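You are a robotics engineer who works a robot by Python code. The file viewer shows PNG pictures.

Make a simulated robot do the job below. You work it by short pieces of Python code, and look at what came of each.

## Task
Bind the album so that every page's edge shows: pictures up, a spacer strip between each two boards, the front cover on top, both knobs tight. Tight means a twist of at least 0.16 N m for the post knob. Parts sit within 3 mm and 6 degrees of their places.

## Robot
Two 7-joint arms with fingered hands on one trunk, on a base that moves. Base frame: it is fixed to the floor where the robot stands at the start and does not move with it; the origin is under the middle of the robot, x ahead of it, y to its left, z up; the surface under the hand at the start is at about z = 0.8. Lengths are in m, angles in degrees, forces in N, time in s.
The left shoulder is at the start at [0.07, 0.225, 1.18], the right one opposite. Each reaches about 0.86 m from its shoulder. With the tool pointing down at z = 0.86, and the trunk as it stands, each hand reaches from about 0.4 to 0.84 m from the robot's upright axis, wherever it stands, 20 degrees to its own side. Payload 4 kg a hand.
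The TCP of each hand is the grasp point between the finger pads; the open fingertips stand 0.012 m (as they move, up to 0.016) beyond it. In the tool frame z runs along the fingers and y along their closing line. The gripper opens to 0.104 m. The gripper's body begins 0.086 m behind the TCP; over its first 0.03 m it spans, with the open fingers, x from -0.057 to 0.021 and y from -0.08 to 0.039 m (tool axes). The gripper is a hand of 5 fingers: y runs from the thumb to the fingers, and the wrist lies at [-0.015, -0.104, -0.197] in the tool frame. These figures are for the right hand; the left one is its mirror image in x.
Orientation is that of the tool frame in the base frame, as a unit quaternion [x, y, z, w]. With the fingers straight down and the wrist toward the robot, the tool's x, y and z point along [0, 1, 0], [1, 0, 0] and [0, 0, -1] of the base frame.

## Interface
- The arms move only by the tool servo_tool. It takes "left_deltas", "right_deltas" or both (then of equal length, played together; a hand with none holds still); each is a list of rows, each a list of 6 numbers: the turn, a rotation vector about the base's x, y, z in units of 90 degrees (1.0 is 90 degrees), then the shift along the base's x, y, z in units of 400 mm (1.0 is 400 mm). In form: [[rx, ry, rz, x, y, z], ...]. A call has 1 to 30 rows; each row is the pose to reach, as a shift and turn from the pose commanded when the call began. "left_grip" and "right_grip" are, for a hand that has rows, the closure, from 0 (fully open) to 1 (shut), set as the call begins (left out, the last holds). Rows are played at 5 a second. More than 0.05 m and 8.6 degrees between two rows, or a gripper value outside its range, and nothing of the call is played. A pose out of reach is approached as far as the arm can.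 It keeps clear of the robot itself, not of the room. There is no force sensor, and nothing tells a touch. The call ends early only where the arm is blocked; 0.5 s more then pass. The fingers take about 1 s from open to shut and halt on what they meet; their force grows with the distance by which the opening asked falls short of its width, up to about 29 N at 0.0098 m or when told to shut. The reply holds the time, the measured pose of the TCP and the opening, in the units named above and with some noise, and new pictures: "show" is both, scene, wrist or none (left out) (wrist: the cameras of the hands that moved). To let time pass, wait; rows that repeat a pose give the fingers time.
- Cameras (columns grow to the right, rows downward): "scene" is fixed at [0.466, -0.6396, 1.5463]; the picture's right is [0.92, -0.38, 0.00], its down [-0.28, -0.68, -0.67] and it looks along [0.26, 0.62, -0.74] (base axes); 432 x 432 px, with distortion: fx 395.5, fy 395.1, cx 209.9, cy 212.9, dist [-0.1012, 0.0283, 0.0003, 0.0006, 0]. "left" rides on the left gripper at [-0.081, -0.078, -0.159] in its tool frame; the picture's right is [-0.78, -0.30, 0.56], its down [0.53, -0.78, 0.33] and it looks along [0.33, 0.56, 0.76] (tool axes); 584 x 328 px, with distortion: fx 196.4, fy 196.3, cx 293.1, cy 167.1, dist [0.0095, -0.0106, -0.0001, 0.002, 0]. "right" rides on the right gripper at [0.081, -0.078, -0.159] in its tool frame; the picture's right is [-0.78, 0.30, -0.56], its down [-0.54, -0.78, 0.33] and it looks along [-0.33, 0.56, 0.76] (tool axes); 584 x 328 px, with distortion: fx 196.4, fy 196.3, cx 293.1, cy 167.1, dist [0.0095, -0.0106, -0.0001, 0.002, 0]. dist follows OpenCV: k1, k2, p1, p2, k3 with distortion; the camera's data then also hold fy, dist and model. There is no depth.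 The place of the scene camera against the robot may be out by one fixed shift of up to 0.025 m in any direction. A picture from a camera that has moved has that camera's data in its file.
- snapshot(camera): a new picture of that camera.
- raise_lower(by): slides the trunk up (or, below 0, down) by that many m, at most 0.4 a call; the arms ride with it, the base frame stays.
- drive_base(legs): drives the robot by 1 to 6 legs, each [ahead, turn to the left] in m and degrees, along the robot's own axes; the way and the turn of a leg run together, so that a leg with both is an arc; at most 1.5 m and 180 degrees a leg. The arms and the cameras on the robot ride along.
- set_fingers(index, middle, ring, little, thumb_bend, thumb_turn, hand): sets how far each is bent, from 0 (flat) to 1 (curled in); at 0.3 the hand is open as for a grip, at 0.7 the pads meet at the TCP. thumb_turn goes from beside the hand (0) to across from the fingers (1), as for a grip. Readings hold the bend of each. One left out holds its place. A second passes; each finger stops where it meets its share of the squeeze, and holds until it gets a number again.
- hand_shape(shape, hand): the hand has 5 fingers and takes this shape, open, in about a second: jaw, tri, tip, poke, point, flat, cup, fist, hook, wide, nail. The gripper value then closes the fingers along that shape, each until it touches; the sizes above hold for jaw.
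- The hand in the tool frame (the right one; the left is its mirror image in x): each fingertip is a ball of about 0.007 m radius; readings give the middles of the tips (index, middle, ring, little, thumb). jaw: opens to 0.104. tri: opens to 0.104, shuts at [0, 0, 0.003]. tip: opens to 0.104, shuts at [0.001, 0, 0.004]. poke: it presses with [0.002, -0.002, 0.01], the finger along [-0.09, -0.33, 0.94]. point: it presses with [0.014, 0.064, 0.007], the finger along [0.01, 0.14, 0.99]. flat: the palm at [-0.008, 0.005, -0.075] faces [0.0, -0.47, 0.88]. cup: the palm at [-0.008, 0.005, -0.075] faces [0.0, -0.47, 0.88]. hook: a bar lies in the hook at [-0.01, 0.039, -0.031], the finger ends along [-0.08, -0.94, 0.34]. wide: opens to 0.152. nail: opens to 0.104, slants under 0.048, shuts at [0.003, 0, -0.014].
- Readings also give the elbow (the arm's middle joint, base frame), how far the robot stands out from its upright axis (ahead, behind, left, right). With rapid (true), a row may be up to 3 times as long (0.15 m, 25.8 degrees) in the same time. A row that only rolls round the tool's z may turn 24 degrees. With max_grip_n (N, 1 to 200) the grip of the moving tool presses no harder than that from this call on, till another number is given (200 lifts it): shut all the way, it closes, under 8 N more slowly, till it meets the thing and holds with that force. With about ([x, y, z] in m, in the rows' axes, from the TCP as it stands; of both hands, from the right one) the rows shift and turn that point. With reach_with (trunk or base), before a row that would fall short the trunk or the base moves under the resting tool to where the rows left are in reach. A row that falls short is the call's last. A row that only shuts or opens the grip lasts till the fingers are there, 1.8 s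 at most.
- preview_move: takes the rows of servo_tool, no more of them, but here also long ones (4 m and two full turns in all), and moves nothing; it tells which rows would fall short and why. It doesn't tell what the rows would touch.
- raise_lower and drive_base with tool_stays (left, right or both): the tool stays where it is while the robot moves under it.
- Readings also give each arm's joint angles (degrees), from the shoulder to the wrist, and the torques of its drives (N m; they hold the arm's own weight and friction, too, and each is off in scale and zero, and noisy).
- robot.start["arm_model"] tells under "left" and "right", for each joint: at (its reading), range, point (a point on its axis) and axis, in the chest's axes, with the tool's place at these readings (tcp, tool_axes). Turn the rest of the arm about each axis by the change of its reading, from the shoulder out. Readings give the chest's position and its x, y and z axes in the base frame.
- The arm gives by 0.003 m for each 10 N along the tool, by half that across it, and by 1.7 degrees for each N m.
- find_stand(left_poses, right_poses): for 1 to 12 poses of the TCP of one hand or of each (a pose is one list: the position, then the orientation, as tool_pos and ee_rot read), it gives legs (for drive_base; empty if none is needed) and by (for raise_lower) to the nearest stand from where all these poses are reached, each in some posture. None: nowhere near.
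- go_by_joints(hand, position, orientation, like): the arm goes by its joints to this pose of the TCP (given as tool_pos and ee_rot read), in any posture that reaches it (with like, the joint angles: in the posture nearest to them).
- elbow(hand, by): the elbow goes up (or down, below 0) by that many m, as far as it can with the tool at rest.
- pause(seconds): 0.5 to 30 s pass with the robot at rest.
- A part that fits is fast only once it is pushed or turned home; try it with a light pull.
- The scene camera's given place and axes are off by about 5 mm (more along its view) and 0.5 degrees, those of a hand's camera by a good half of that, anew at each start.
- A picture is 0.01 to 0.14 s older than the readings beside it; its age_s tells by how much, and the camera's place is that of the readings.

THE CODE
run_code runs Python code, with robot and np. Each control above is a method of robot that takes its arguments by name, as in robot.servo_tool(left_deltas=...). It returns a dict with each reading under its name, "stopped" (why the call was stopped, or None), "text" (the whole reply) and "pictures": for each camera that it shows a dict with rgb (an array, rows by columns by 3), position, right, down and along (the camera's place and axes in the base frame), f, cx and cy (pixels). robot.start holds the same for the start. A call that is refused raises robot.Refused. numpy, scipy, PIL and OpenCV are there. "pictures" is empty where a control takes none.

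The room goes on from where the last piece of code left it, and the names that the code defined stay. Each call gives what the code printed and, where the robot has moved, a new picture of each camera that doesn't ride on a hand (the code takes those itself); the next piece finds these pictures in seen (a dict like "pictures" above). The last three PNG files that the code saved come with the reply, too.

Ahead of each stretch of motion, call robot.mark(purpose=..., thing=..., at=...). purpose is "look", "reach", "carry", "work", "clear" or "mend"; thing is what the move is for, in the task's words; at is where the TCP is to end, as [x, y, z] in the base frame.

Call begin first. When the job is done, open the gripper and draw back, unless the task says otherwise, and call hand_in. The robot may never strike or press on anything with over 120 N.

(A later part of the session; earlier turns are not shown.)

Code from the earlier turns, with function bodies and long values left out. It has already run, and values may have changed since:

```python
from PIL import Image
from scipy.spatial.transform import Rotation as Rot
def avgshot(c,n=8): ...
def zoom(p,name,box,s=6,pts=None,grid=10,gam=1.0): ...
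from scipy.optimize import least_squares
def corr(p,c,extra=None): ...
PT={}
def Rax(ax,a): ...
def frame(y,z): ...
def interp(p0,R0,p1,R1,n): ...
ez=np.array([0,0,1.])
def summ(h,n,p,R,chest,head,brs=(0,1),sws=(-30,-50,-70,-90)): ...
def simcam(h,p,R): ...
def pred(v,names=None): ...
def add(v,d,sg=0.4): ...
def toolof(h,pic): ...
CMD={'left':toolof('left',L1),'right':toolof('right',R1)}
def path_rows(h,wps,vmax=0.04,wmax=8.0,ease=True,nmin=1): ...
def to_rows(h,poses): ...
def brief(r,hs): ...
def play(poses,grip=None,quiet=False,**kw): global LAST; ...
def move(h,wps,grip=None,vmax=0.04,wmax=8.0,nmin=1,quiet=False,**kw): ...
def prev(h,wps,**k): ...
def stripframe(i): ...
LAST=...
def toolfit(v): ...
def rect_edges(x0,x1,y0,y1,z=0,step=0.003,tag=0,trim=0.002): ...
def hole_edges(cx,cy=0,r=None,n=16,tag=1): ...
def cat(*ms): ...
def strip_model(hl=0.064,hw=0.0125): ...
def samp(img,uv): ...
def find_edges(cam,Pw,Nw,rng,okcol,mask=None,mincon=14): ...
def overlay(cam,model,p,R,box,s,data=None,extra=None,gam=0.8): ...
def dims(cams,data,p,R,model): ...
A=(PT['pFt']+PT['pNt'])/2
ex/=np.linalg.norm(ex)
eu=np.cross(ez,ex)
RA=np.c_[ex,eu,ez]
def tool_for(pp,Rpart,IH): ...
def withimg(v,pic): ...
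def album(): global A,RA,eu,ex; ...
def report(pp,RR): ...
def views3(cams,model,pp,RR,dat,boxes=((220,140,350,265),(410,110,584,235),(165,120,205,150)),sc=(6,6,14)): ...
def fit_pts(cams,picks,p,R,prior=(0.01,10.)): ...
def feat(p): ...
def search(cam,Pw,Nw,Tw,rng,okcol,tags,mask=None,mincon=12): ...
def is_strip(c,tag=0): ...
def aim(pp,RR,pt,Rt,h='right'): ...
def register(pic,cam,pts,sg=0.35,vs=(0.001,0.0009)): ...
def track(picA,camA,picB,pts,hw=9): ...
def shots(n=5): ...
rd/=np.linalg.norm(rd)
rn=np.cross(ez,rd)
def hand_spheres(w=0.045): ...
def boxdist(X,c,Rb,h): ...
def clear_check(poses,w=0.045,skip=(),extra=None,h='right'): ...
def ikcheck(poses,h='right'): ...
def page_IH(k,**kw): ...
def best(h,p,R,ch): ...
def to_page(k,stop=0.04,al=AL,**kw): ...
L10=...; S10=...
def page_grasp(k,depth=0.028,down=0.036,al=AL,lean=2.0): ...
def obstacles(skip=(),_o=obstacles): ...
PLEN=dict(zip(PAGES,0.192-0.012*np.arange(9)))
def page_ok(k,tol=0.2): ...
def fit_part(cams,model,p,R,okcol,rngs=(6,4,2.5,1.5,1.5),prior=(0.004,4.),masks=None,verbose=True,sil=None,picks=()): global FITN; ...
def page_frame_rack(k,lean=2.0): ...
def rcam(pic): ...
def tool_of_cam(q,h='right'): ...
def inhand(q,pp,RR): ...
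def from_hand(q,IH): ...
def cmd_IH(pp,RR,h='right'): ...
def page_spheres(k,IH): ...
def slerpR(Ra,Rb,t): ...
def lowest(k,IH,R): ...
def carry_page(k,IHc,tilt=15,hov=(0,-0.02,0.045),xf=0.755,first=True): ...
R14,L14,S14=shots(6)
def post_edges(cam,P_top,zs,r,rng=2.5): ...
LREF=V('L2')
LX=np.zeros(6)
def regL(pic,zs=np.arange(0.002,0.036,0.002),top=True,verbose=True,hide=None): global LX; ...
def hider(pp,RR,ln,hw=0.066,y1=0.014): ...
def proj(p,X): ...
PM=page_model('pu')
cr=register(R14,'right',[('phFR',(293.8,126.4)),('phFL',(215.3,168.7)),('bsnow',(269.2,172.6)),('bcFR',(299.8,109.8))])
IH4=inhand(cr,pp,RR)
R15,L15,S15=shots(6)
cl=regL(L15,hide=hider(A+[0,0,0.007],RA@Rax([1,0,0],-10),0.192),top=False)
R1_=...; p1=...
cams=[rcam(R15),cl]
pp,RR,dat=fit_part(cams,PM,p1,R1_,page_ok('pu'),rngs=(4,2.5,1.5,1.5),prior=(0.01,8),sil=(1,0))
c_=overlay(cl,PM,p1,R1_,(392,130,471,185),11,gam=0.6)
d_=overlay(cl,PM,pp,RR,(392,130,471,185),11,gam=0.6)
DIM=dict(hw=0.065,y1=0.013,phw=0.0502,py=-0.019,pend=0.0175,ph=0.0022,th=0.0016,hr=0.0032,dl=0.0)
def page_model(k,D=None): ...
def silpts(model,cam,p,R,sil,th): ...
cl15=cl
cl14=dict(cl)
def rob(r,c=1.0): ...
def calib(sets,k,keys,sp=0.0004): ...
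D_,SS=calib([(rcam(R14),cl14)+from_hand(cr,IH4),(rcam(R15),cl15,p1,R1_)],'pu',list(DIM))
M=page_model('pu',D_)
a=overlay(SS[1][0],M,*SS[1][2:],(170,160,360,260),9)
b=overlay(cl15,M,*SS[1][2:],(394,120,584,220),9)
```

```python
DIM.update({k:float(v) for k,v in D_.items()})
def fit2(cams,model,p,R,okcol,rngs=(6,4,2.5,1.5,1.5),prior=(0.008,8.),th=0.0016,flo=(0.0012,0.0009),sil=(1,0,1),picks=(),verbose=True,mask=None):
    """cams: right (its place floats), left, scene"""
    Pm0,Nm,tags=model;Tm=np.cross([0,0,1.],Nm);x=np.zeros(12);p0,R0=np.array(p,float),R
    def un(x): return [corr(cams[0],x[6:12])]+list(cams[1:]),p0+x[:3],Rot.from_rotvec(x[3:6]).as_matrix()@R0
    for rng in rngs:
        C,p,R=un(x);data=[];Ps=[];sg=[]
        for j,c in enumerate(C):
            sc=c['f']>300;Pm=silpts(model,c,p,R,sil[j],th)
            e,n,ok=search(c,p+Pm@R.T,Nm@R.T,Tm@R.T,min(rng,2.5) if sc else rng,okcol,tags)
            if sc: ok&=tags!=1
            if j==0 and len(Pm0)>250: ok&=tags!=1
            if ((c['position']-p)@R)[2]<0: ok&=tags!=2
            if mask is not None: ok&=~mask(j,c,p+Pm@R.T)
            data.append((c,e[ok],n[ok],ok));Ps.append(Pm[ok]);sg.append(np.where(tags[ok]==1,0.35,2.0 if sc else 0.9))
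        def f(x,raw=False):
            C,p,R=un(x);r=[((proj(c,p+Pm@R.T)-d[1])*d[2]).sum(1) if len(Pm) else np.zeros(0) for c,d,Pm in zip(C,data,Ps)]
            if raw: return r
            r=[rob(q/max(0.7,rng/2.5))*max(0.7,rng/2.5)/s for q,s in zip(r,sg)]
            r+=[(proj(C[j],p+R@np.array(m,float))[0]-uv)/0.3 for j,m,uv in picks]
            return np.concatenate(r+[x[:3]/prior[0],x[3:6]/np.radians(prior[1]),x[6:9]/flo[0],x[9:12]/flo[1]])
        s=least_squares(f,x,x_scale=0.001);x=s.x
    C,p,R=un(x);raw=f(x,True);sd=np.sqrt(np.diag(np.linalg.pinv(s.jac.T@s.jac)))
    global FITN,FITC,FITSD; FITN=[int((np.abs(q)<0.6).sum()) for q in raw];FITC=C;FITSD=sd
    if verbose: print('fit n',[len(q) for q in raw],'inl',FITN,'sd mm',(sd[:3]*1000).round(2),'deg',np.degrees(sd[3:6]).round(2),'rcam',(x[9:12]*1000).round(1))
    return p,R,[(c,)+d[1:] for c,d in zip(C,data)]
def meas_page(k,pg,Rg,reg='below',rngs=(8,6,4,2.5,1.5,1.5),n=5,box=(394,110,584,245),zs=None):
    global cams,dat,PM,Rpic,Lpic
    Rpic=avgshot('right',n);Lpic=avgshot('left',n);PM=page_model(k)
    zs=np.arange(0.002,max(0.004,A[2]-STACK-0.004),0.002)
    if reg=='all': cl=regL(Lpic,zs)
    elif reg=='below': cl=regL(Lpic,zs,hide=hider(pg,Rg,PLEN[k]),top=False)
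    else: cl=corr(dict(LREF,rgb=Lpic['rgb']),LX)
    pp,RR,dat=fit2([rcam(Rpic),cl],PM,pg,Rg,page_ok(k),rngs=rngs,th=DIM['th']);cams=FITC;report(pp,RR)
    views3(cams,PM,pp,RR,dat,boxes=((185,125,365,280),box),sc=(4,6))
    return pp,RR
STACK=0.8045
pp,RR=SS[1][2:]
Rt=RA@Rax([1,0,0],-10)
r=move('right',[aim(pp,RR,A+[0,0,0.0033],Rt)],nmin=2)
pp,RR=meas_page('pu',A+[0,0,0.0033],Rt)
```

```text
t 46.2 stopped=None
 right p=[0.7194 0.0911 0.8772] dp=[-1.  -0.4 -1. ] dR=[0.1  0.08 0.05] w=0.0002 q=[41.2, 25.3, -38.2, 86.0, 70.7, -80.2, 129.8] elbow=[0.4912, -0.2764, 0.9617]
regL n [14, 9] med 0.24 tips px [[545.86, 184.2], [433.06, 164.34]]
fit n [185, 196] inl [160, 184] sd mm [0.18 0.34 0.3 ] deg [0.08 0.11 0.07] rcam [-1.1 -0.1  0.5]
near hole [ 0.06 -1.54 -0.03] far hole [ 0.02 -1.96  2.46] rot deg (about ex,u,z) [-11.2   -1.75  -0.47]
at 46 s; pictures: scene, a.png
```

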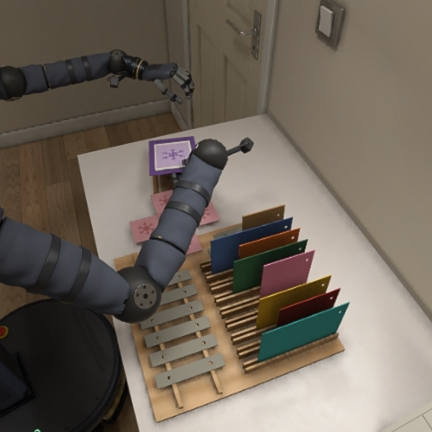

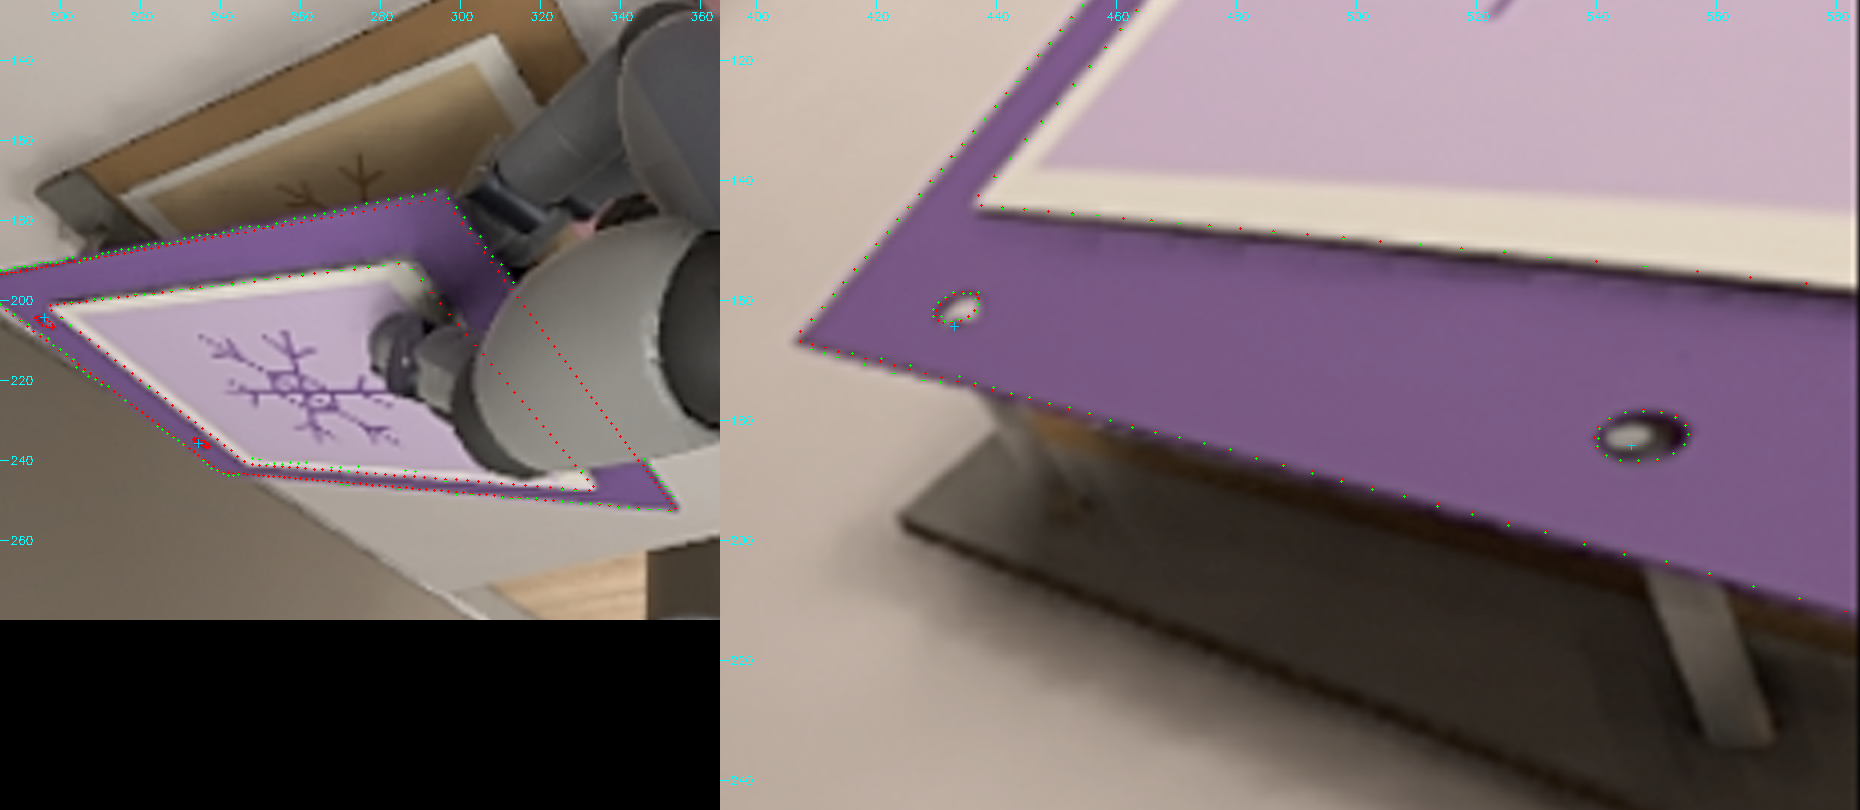

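```python
p,R=CMD['right']
r=move('right',[(p+0.0015*eu-0.001*ez,R),(p+0.0015*eu-0.007*ez,R)],nmin=3)
pp,RR=meas_page('pu',A+[0,0,-0.005],Rt)
```

```text
t 47.2 stopped=None
 right p=[0.7219 0.0935 0.8708] dp=[ 1.1  0.5 -0.4] dR=[0.   0.17 0.12] w=0.0002 q=[41.0, 24.8, -38.5, 84.5, 70.4, -79.5, 128.6] elbow=[0.4935, -0.2741, 0.9602]
regL n [7, 4] med 0.43 tips px [[546.22, 184.32], [433.2, 164.4]]
fit n [183, 189] inl [158, 174] sd mm [0.17 0.33 0.32] deg [0.09 0.12 0.07] rcam [-0.9 -0.7 -0.4]
near hole [  1.83  -2.   -13.43] far hole [ 1.74 -1.49 -9.67] rot deg (about ex,u,z) [-12.89  -2.73   0.06]
at 47 s; pictures: scene, a.png
```

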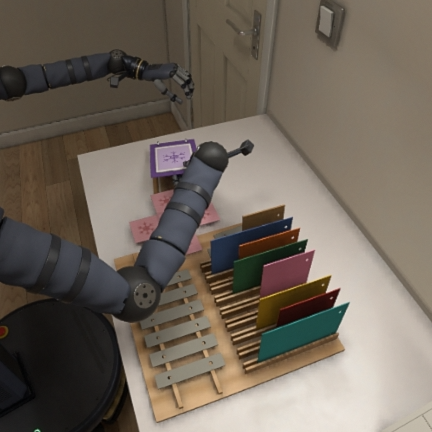

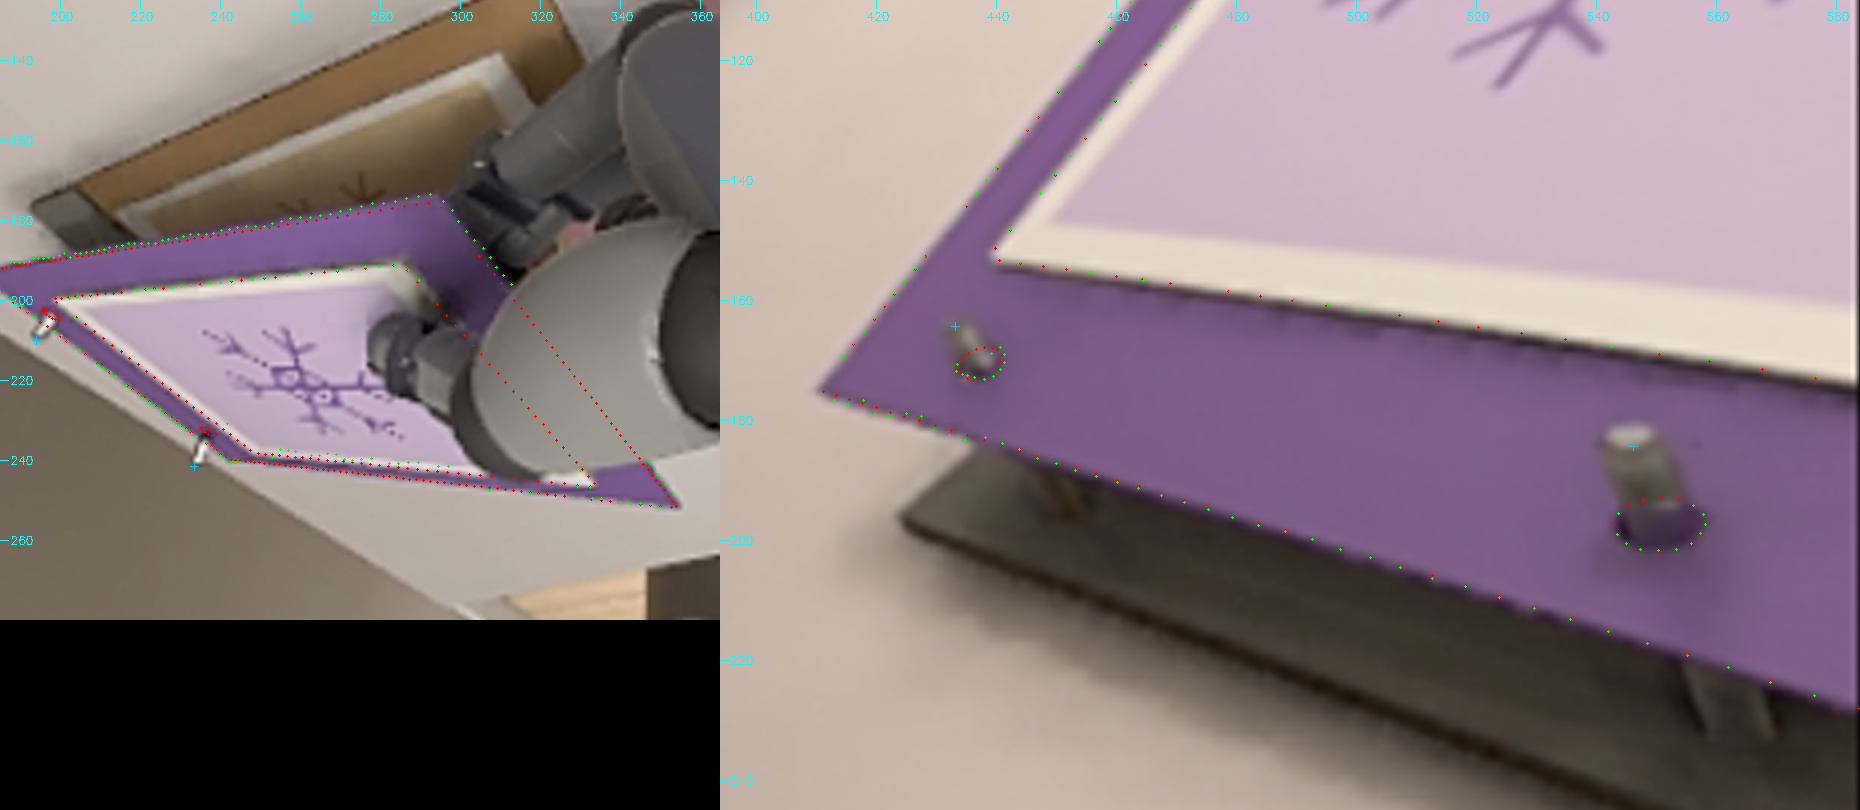

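```python
PPS=[('pu',RA.T@(pp-A))]
def obstacles(skip=(),_o=obstacles):
    B=_o(skip); del B['card']; Rr0=np.c_[rd,rn,ez]
    B['card1']=(np.array([0.646,-0.02,0.8125]),Rr0,np.array([0.107,0.036,0.001]));B['card2']=(np.array([0.646,-0.02,0.8125]),Rr0,np.array([0.036,0.107,0.001]))
    for i,(ln,zt) in enumerate(LAYERS):
        B['layer%d'%i]=(np.r_[(A+(0.013-ln/2)*eu)[:2],zt-0.002],RA,np.array([0.065,ln/2,0.002]))
    return B
LAYERS=[(0.204,0.8045)]
def hand_min(poses,w,skip=('pNt','pFt')):
    B=obstacles();Sp=hand_spheres(w);best=(1,None)
    for i,(p,R) in enumerate(poses):
        X=p+Sp[:,:3]@R.T
        for k,b in B.items():
            if k in skip: continue
            d=boxdist(X,*b)-Sp[:,3]
            if d.min()<best[0]: best=(float(d.min()),k,int(d.argmin()),i)
    return best
print(LAST['right_fingertips'])
for tilt in(13,15,17,19):
    D=Rax(ex,-(tilt-12.9))@Rax(eu,2.0)
    tg=aim(pp,RR,np.r_[pp[:2],0.8105],D@RR); print(tilt,tg[0],hand_min([tg],0.0),hand_min([tg],0.025))
```

```text
[[0.0034, 0.0036, 0.004], [-0.011, 0.0051, 0.0043], [-0.0277, 0.0032, 0.0003], [-0.0424, 0.0047, -0.0126], [0.0003, -0.0091, 0.0015]]
13 [0.7219 0.0928 0.8449] (-0.001883661900869013, 'card2', 14, 0) (-0.007258003783334932, 'card2', 14, 0)
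15 [0.7223 0.094  0.85  ] (0.005423159461450553, 'card2', 14, 0) (6.311119332544184e-05, 'card2', 14, 0)
17 [0.7226 0.0954 0.855 ] (0.01270979903448736, 'card2', 14, 0) (0.0074030217823647815, 'card2', 14, 0)
19 [0.723 0.097 0.86 ] (0.01875390402199778, 'card2', 10, 0) (0.014355707194465923, 'card2', 10, 0)
at 47 s; pictures: none, as the robot has not moved
```

```python
def lowest_z(p,R,w,m=0.004):
    p=p.copy();p[2]=0.90
    while hand_min([(p-[0,0,0.001],R)],w)[0]>m and p[2]>0.8: p[2]-=0.001
    return p
def release_path(p,R,w=0.027,back=0.052,pitch=20):
    out=[]
    for s in(0.15,0.4,0.7,1.0):
        Rs_=Rax(ex,-pitch*min(1,s/0.7))@R; q=lowest_z(p-back*s*eu,Rs_,w); q[2]=min(q[2],p[2]+0.002); out.append((q,Rs_))
    return out
D=Rax(ex,-3.6)@Rax(eu,2.0)
tg=aim(pp,RR,np.r_[pp[:2]+0.0005*eu[:2],0.8105],D@RR)
r=move('right',[tg],vmax=0.01)
L16=avgshot('left',4);R16=avgshot('right',4)
rp=release_path(*CMD['right']);print([(q.round(3).tolist()) for q,_ in rp],hand_min(path_rows('right',rp,vmax=0.012,wmax=5),0.027))
a=zoom(R16,None,(185,125,365,280),4);b=zoom(L16,None,(394,110,584,265),4);Image.fromarray(np.hstack([a,b])).save('a.png')
```

```text
t 48.1 stopped=None
 right p=[0.7233 0.097  0.8526] dp=[ 0.6  1.5 -1.2] dR=[ 0.08  0.01 -0.18] w=0.0002 q=[42.3, 23.1, -40.1, 81.0, 69.4, -81.2, 129.7] elbow=[0.4998, -0.2621, 0.9624]
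[[0.721, 0.088, 0.848], [0.718, 0.075, 0.845], [0.714, 0.06, 0.845], [0.71, 0.045, 0.847]] (0.004357000829020652, 'card2', 9, 2)
at 48 s; pictures: scene, a.png
```

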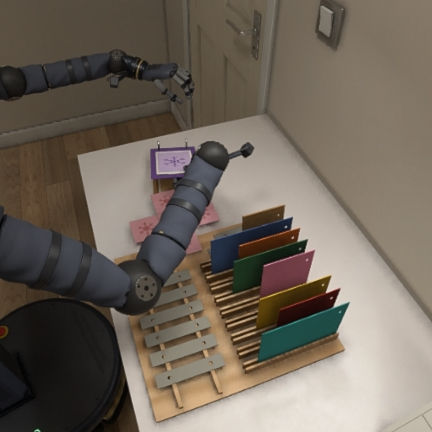

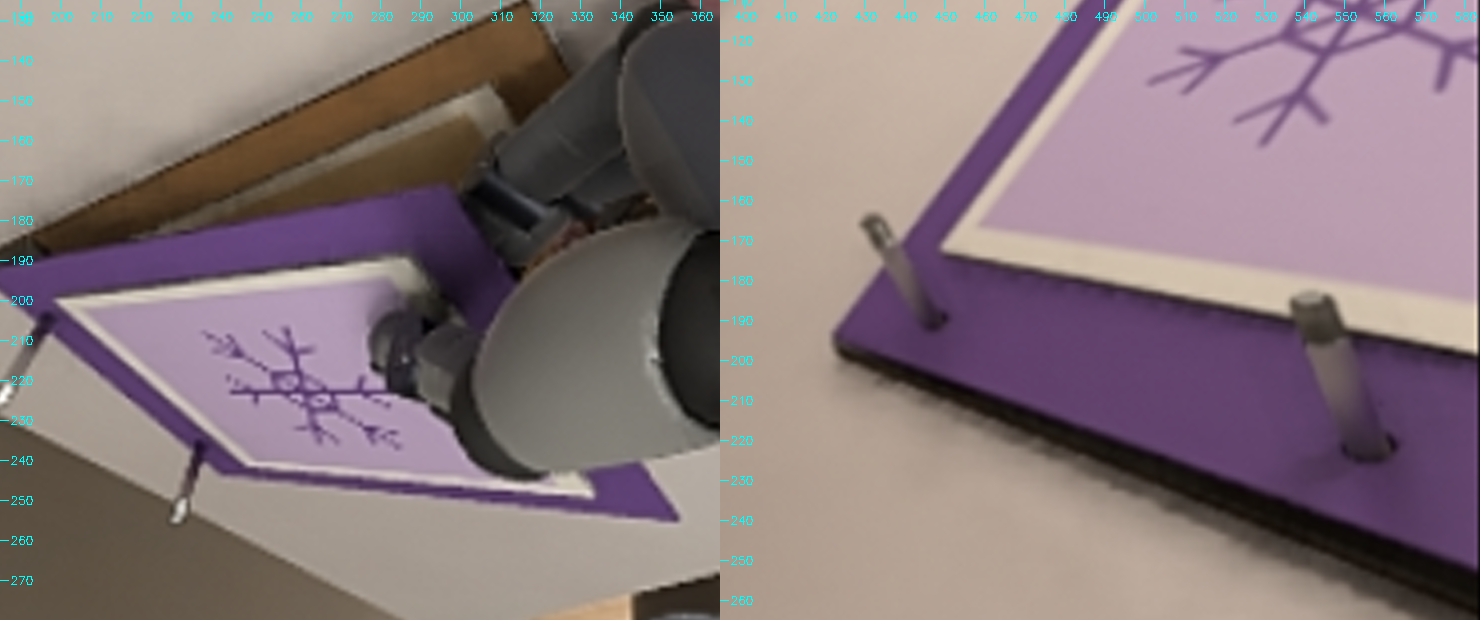

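```python
robot.mark(purpose='clear',thing='purple page',at=rp[-1][0].tolist())
p,R=CMD['right']
ps=[(p,R),(p,R)]+path_rows('right',rp,vmax=0.01,wmax=4)
r=play({'right':ps},{'right':0.74});print(r['right_fingertips'])
R17,L17,S17=shots(5)
a=zoom(R17,None,(100,60,400,300),3);b=zoom(L17,None,(394,50,584,290),3);Image.fromarray(np.hstack([a,b])).save('a.png')
zoom(S17,'b.png',(120,120,230,230),8)
```

```text
t 51.4 stopped=None
 right p=[0.7107 0.0465 0.8471] dp=[0.9 1.3 0.1] dR=[ 0.32  0.11 -0.02] w=0.0267 q=[48.8, 24.8, -45.9, 82.0, 65.8, -97.5, 138.8] elbow=[0.5183, -0.2682, 0.9895]
[[0.0062, 0.0212, 0.004], [-0.0106, 0.0202, 0.0038], [-0.0275, 0.0209, -0.0001], [-0.0417, 0.0233, -0.0121], [-0.0002, -0.0219, 0.0032]]
at 51 s; pictures: scene, a.png, b.png
```

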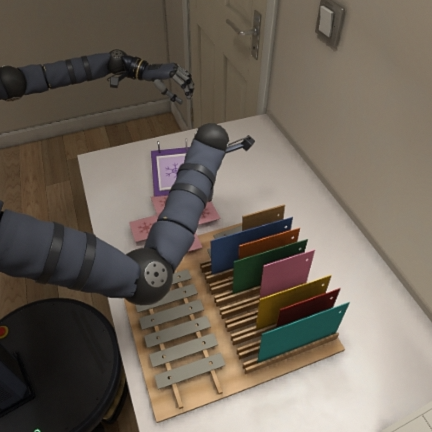

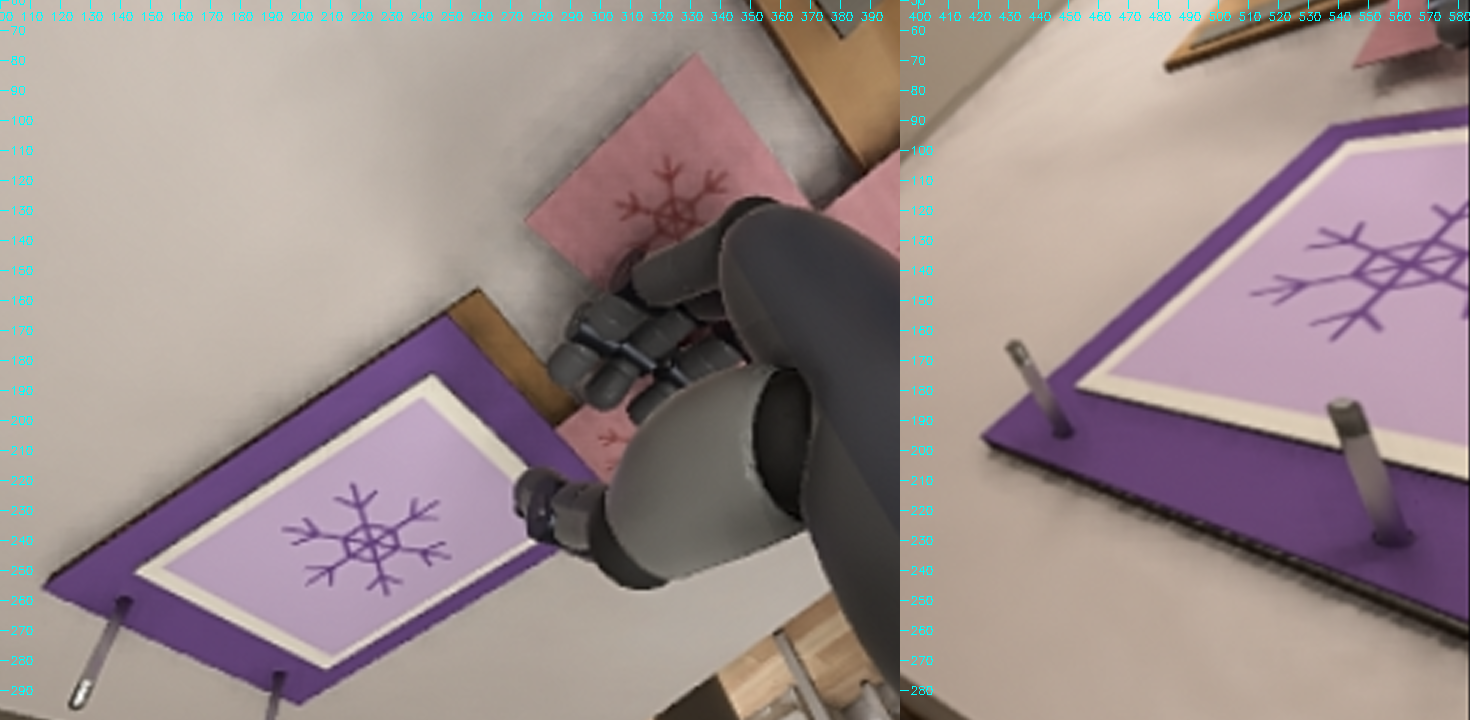

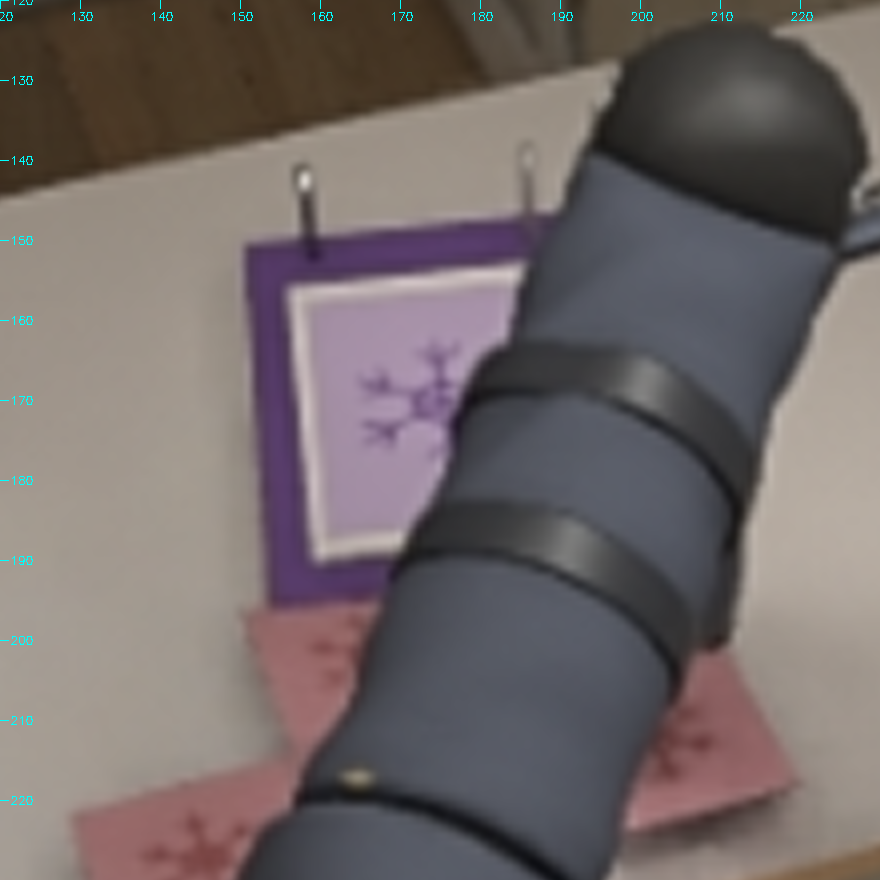

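```python
cl=corr(dict(LREF,rgb=L17['rgb']),np.zeros(6))
cr=register(R17,'right',[('pcA',(275,132.6)),('pcB',(332,77.6)),('pk3',(325,131.4))])
pp,RR,dat=fit2([cr,cl,withimg('S',S17)],PM,np.r_[A[:2],0.807],RA@Rax([1,0,0],-1.5),page_ok('pu'),rngs=(8,6,4,2.5,1.5,1.5));report(pp,RR)
print(pp,[ (pp+RR@[s*0.065,0.013-0.192,0]).round(4) for s in(-1,1)])
views3(FITC,PM,pp,RR,dat,boxes=((100,130,340,310),(394,70,584,250),(140,130,200,210)),sc=(4,4,6))
zoom(R17,'b.png',(235,140,330,250),10,pts=proj(cr,[PT[k] for k in('pcC','pcD','pk4','pi4','bcFR')]),gam=.8)
```

```text
reg res [ 0.31  0.87 -0.99 -0.48  0.09  0.01] shift [-0.29  0.16 -0.05]
fit n [270, 190, 127] inl [261, 182, 98] sd mm [0.15 0.27 0.31] deg [0.08 0.11 0.07] rcam [ 1.1  0.5 -0.7]
near hole [  0.84   0.03 -40.55] far hole [  0.84   0.47 -40.26] rot deg (about ex,u,z) [-0.69 -0.21  0.31]
[0.7301 0.2433 0.8072] [array([0.6237, 0.0854, 0.8091]), array([0.7498, 0.054 , 0.8096])]
at 51 s; pictures: a.png, b.png
```

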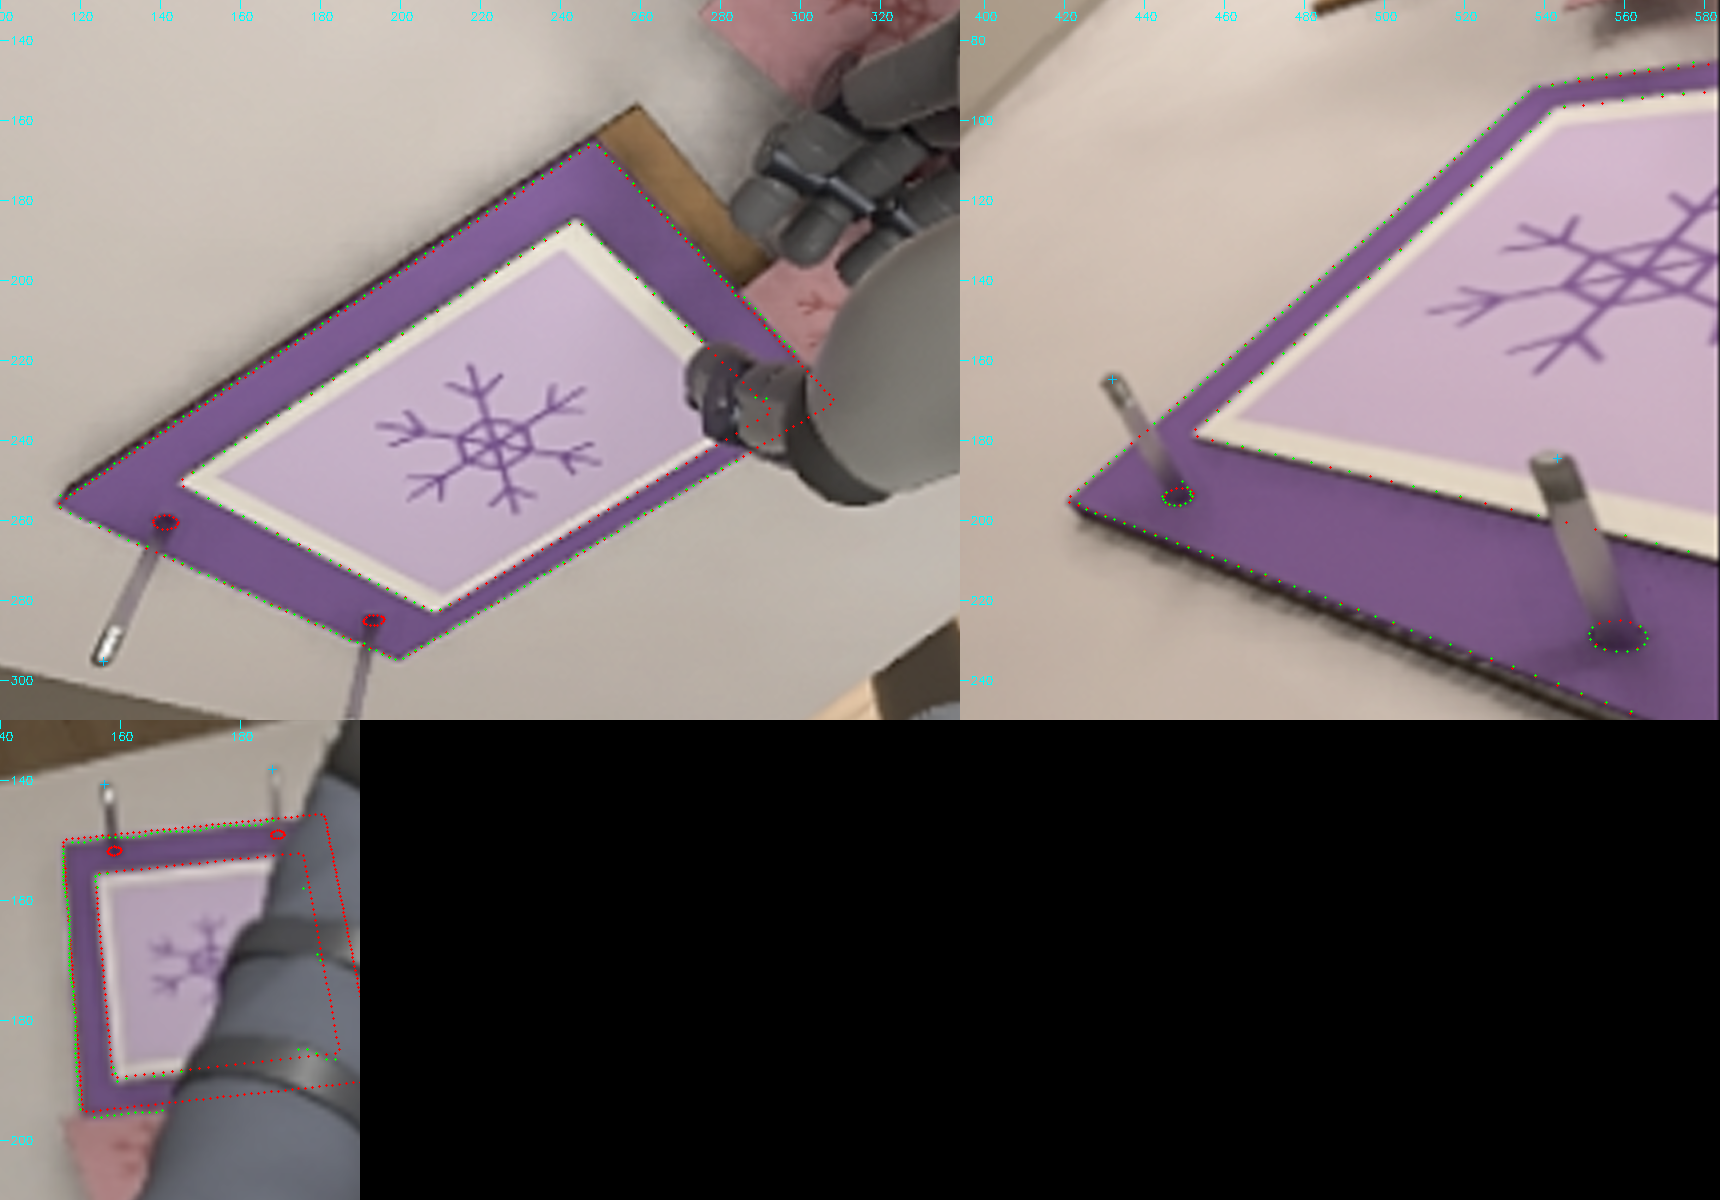

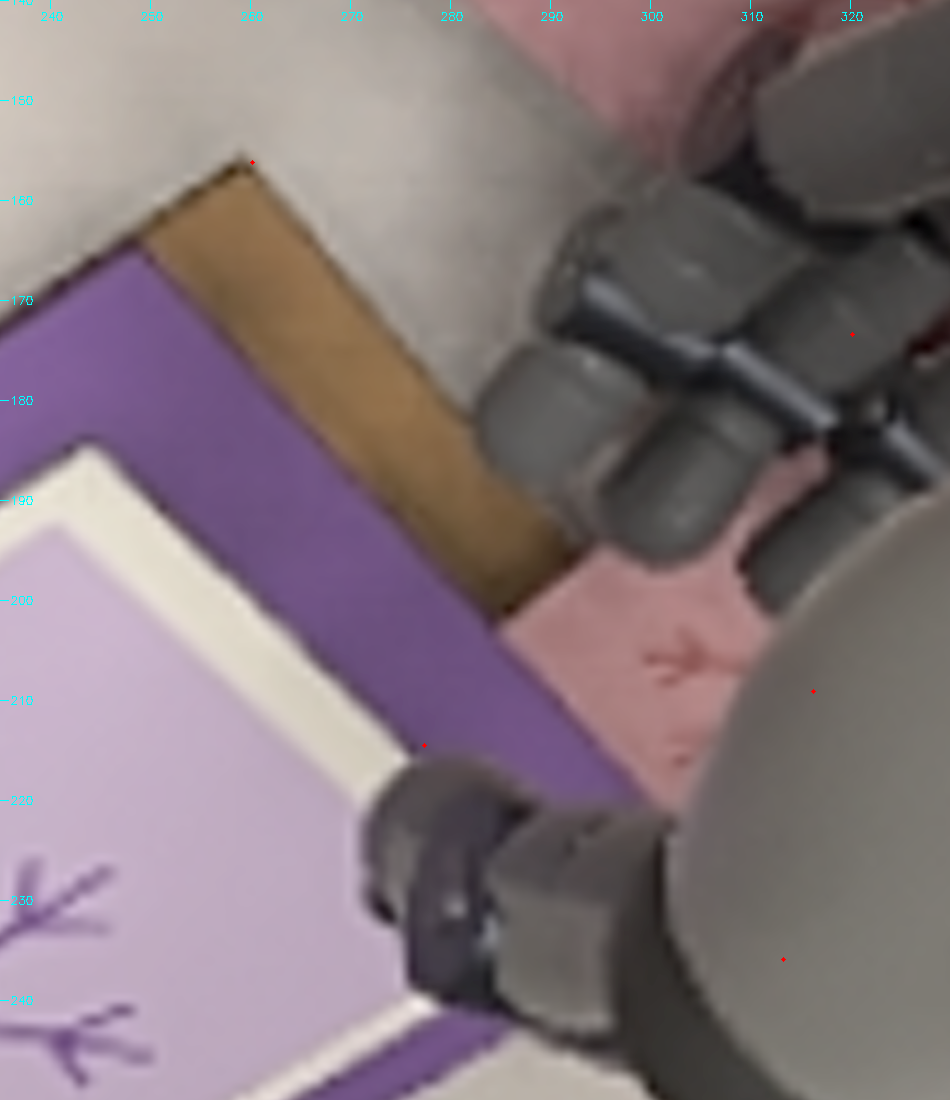

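```python
pts=pred('S',['pcA','pcB','pcC','pcD','pi1','pi2','pi3','pi4','pk1','pk2','pk3','pk4'])
a=zoom(S10,None,(120,175,230,265),8,pts=pts);b=zoom(S17,None,(120,175,230,265),8,pts=pts)
Image.fromarray(np.hstack([a,b])).save('a.png')
a=zoom(L10,None,(470,30,584,110),8);b=zoom(L17,None,(470,30,584,110),8)
Image.fromarray(np.hstack([a,b])).save('b.png')
zoom(R17,'c.png',(200,0,584,328),4,pts=proj(cr,[PT[k] for k in ['pcA','pcB','pcC','pcD','pi1','pi2','pi3','pi4','pk1','pk2','pk3','pk4','f1n','f2n','tFL']]))
```

```text
at 51 s; pictures: a.png, b.png, c.png
```

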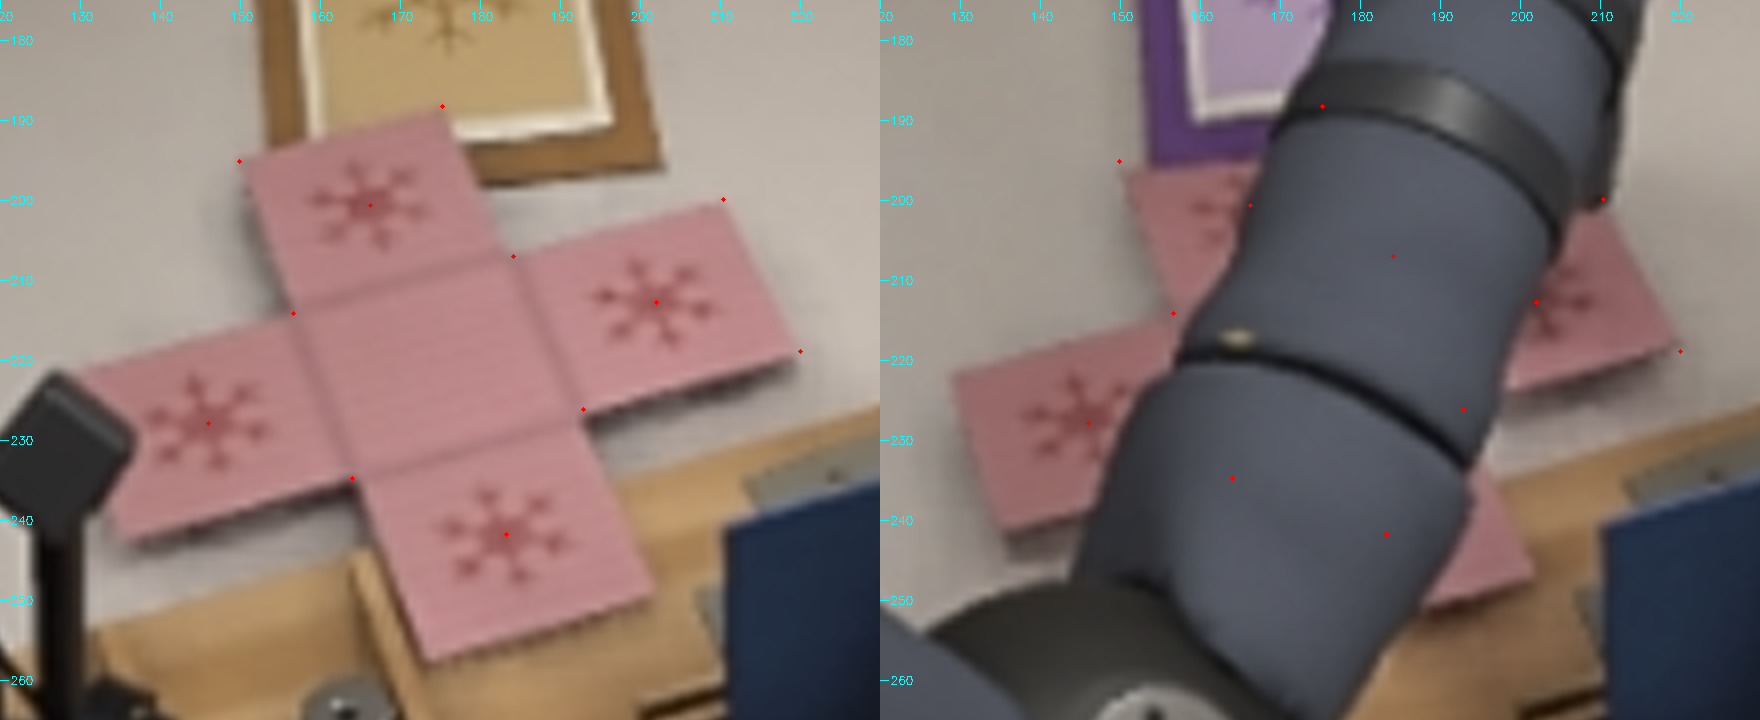

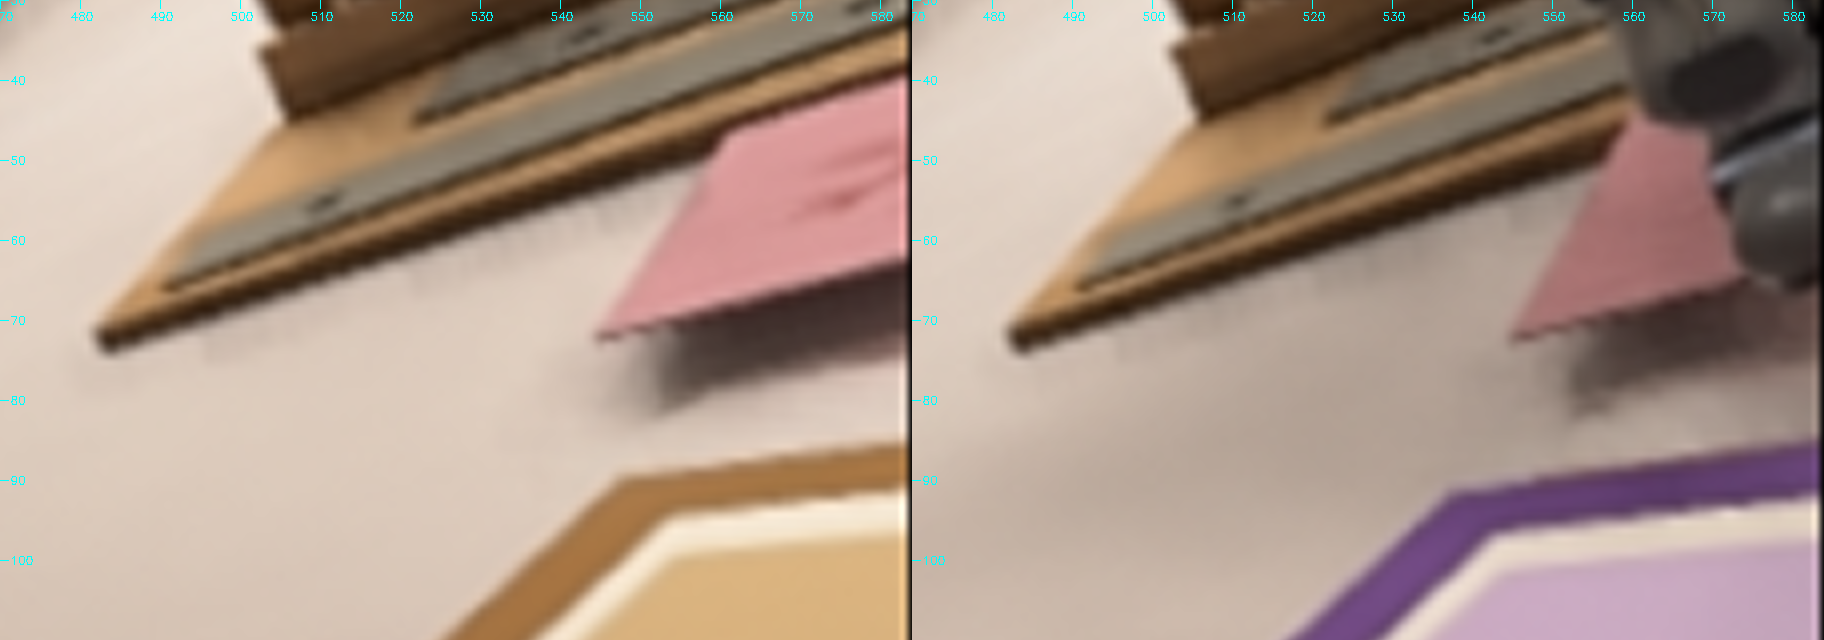

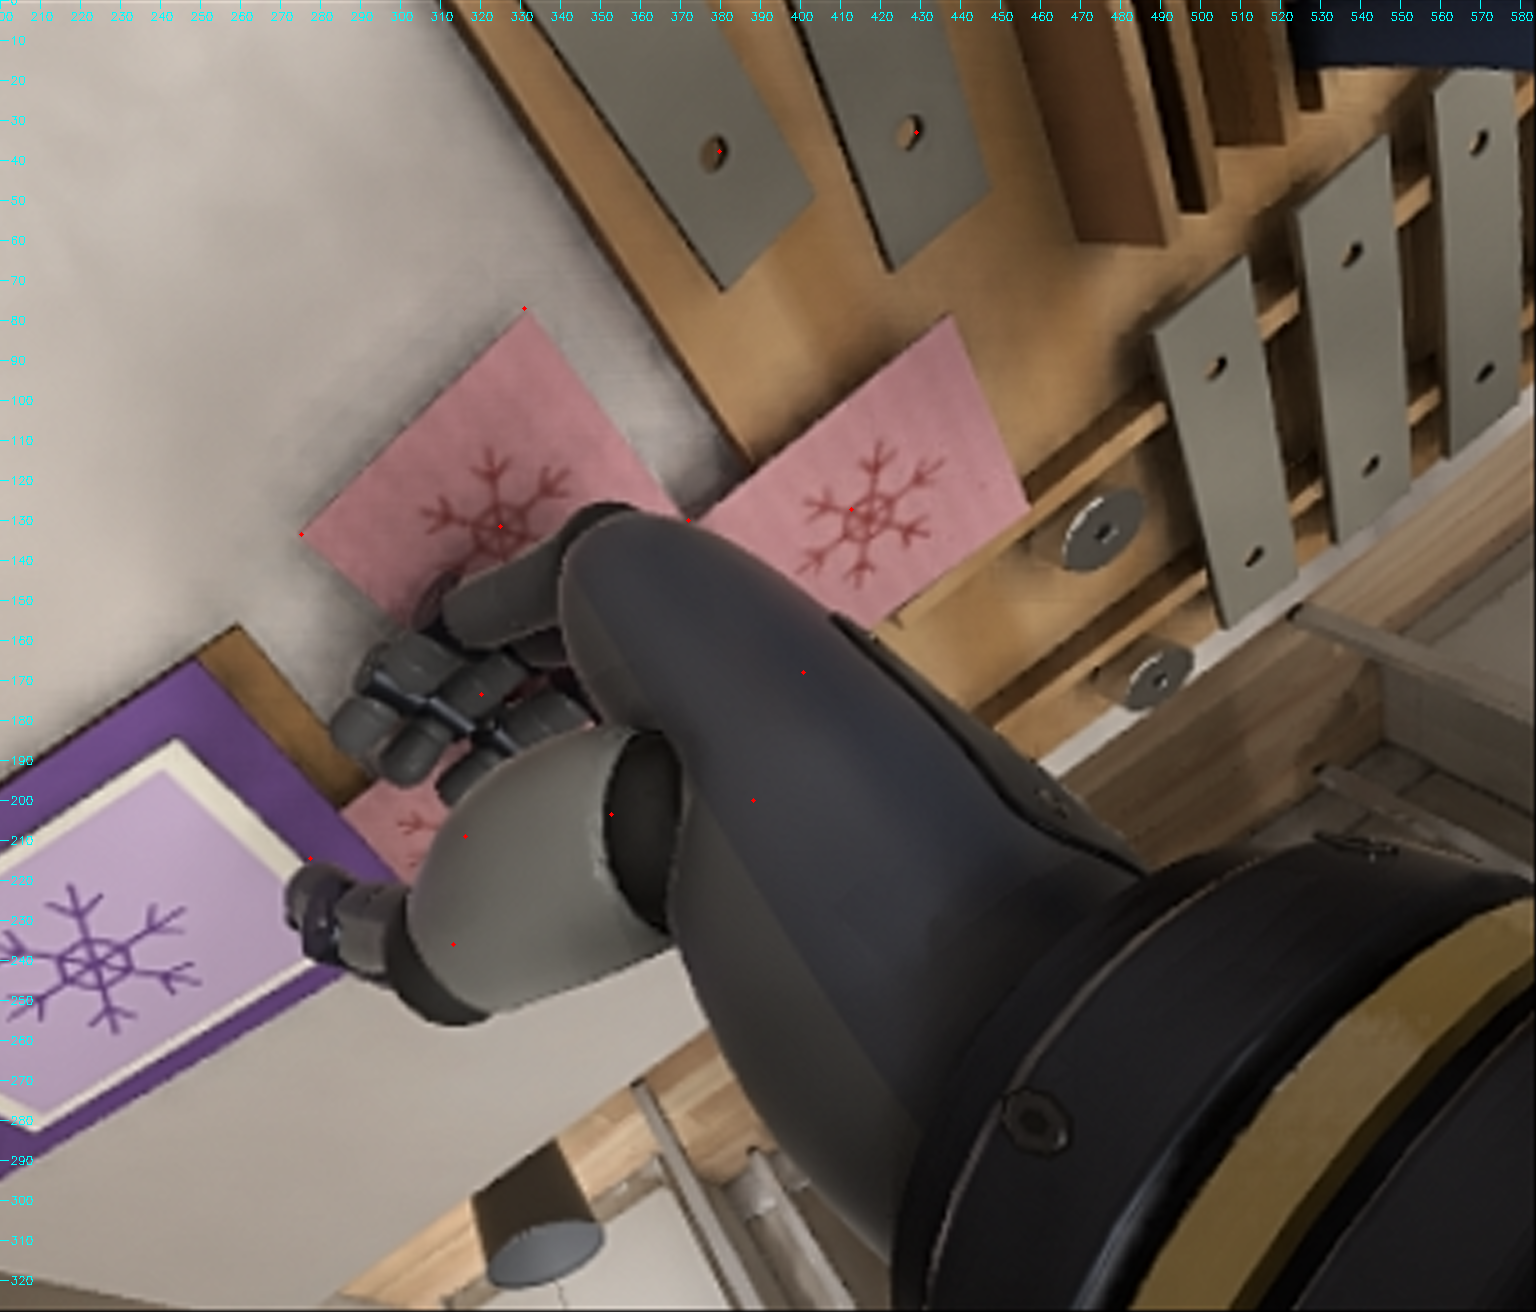

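```python
Rc=frame(rd,-ez); cc=np.array([0.647,-0.016,0.8235])
p,R=CMD['right']
wps=[(p+[-0.005,-0.012,0.03],slerpR(R,Rc,0.12)),(np.array([0.665,0.0,0.875]),slerpR(R,Rc,0.75)),(cc+[0,0,0.018],Rc)]
ps=path_rows('right',wps);print(hand_min(ps,0.027));clear_check(ps,0.027);r=prev('right',wps+[(cc,Rc)])
if 'every row' in r['text']:
    robot.mark(purpose='mend',thing='pink card whose flap is caught under the purple page',at=(cc-0.021*rn).tolist())
    r=play({'right':ps+interp(*ps[-1],cc,Rc,4)});print(r['right_fingertips'],r['right_joint torques'])
    R18,L18,S18=shots(4)
    a=zoom(R18,None,(100,60,400,300),3);b=zoom(L18,None,(394,10,584,250),3);Image.fromarray(np.hstack([a,b])).save('a.png')
```

```text
(0.014565858373823746, 'card1', 1, 0)
clear {'table': (0.027, 0), 'card1': (0.015, 0), 'card2': (0.016, 13), 'layer0': (0.03, 0)}
14 rows: every row is in reach
right fingertips at the last pose, as now bent (base frame): [[0.668, -0.011, 0.82], [0.668, -0.028, 0.82], [0.667, -0.044, 0.824], [0.668, -0.059, 0.836], [0.625, -0.015, 0.821]]
t 55.5 stopped=None
 right p=[ 0.6462 -0.0147  0.8257] dp=[-0.8  1.3  2.2] dR=[ 0.08 -0.08 -0.01] w=0.0268 q=[56.1, 39.4, -81.9, 118.4, 23.5, -90.6, 90.9] elbow=[0.5185, -0.3361, 1.0326]
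[[0.0062, 0.0212, 0.004], [-0.0106, 0.0202, 0.0038], [-0.0275, 0.0209, -0.0001], [-0.0417, 0.0233, -0.0121], [-0.0014, -0.021, 0.0034]] [11.97, 2.36, 6.3, 2.41, -0.51, 0.14, -0.01]
at 55 s; pictures: scene, a.png
```

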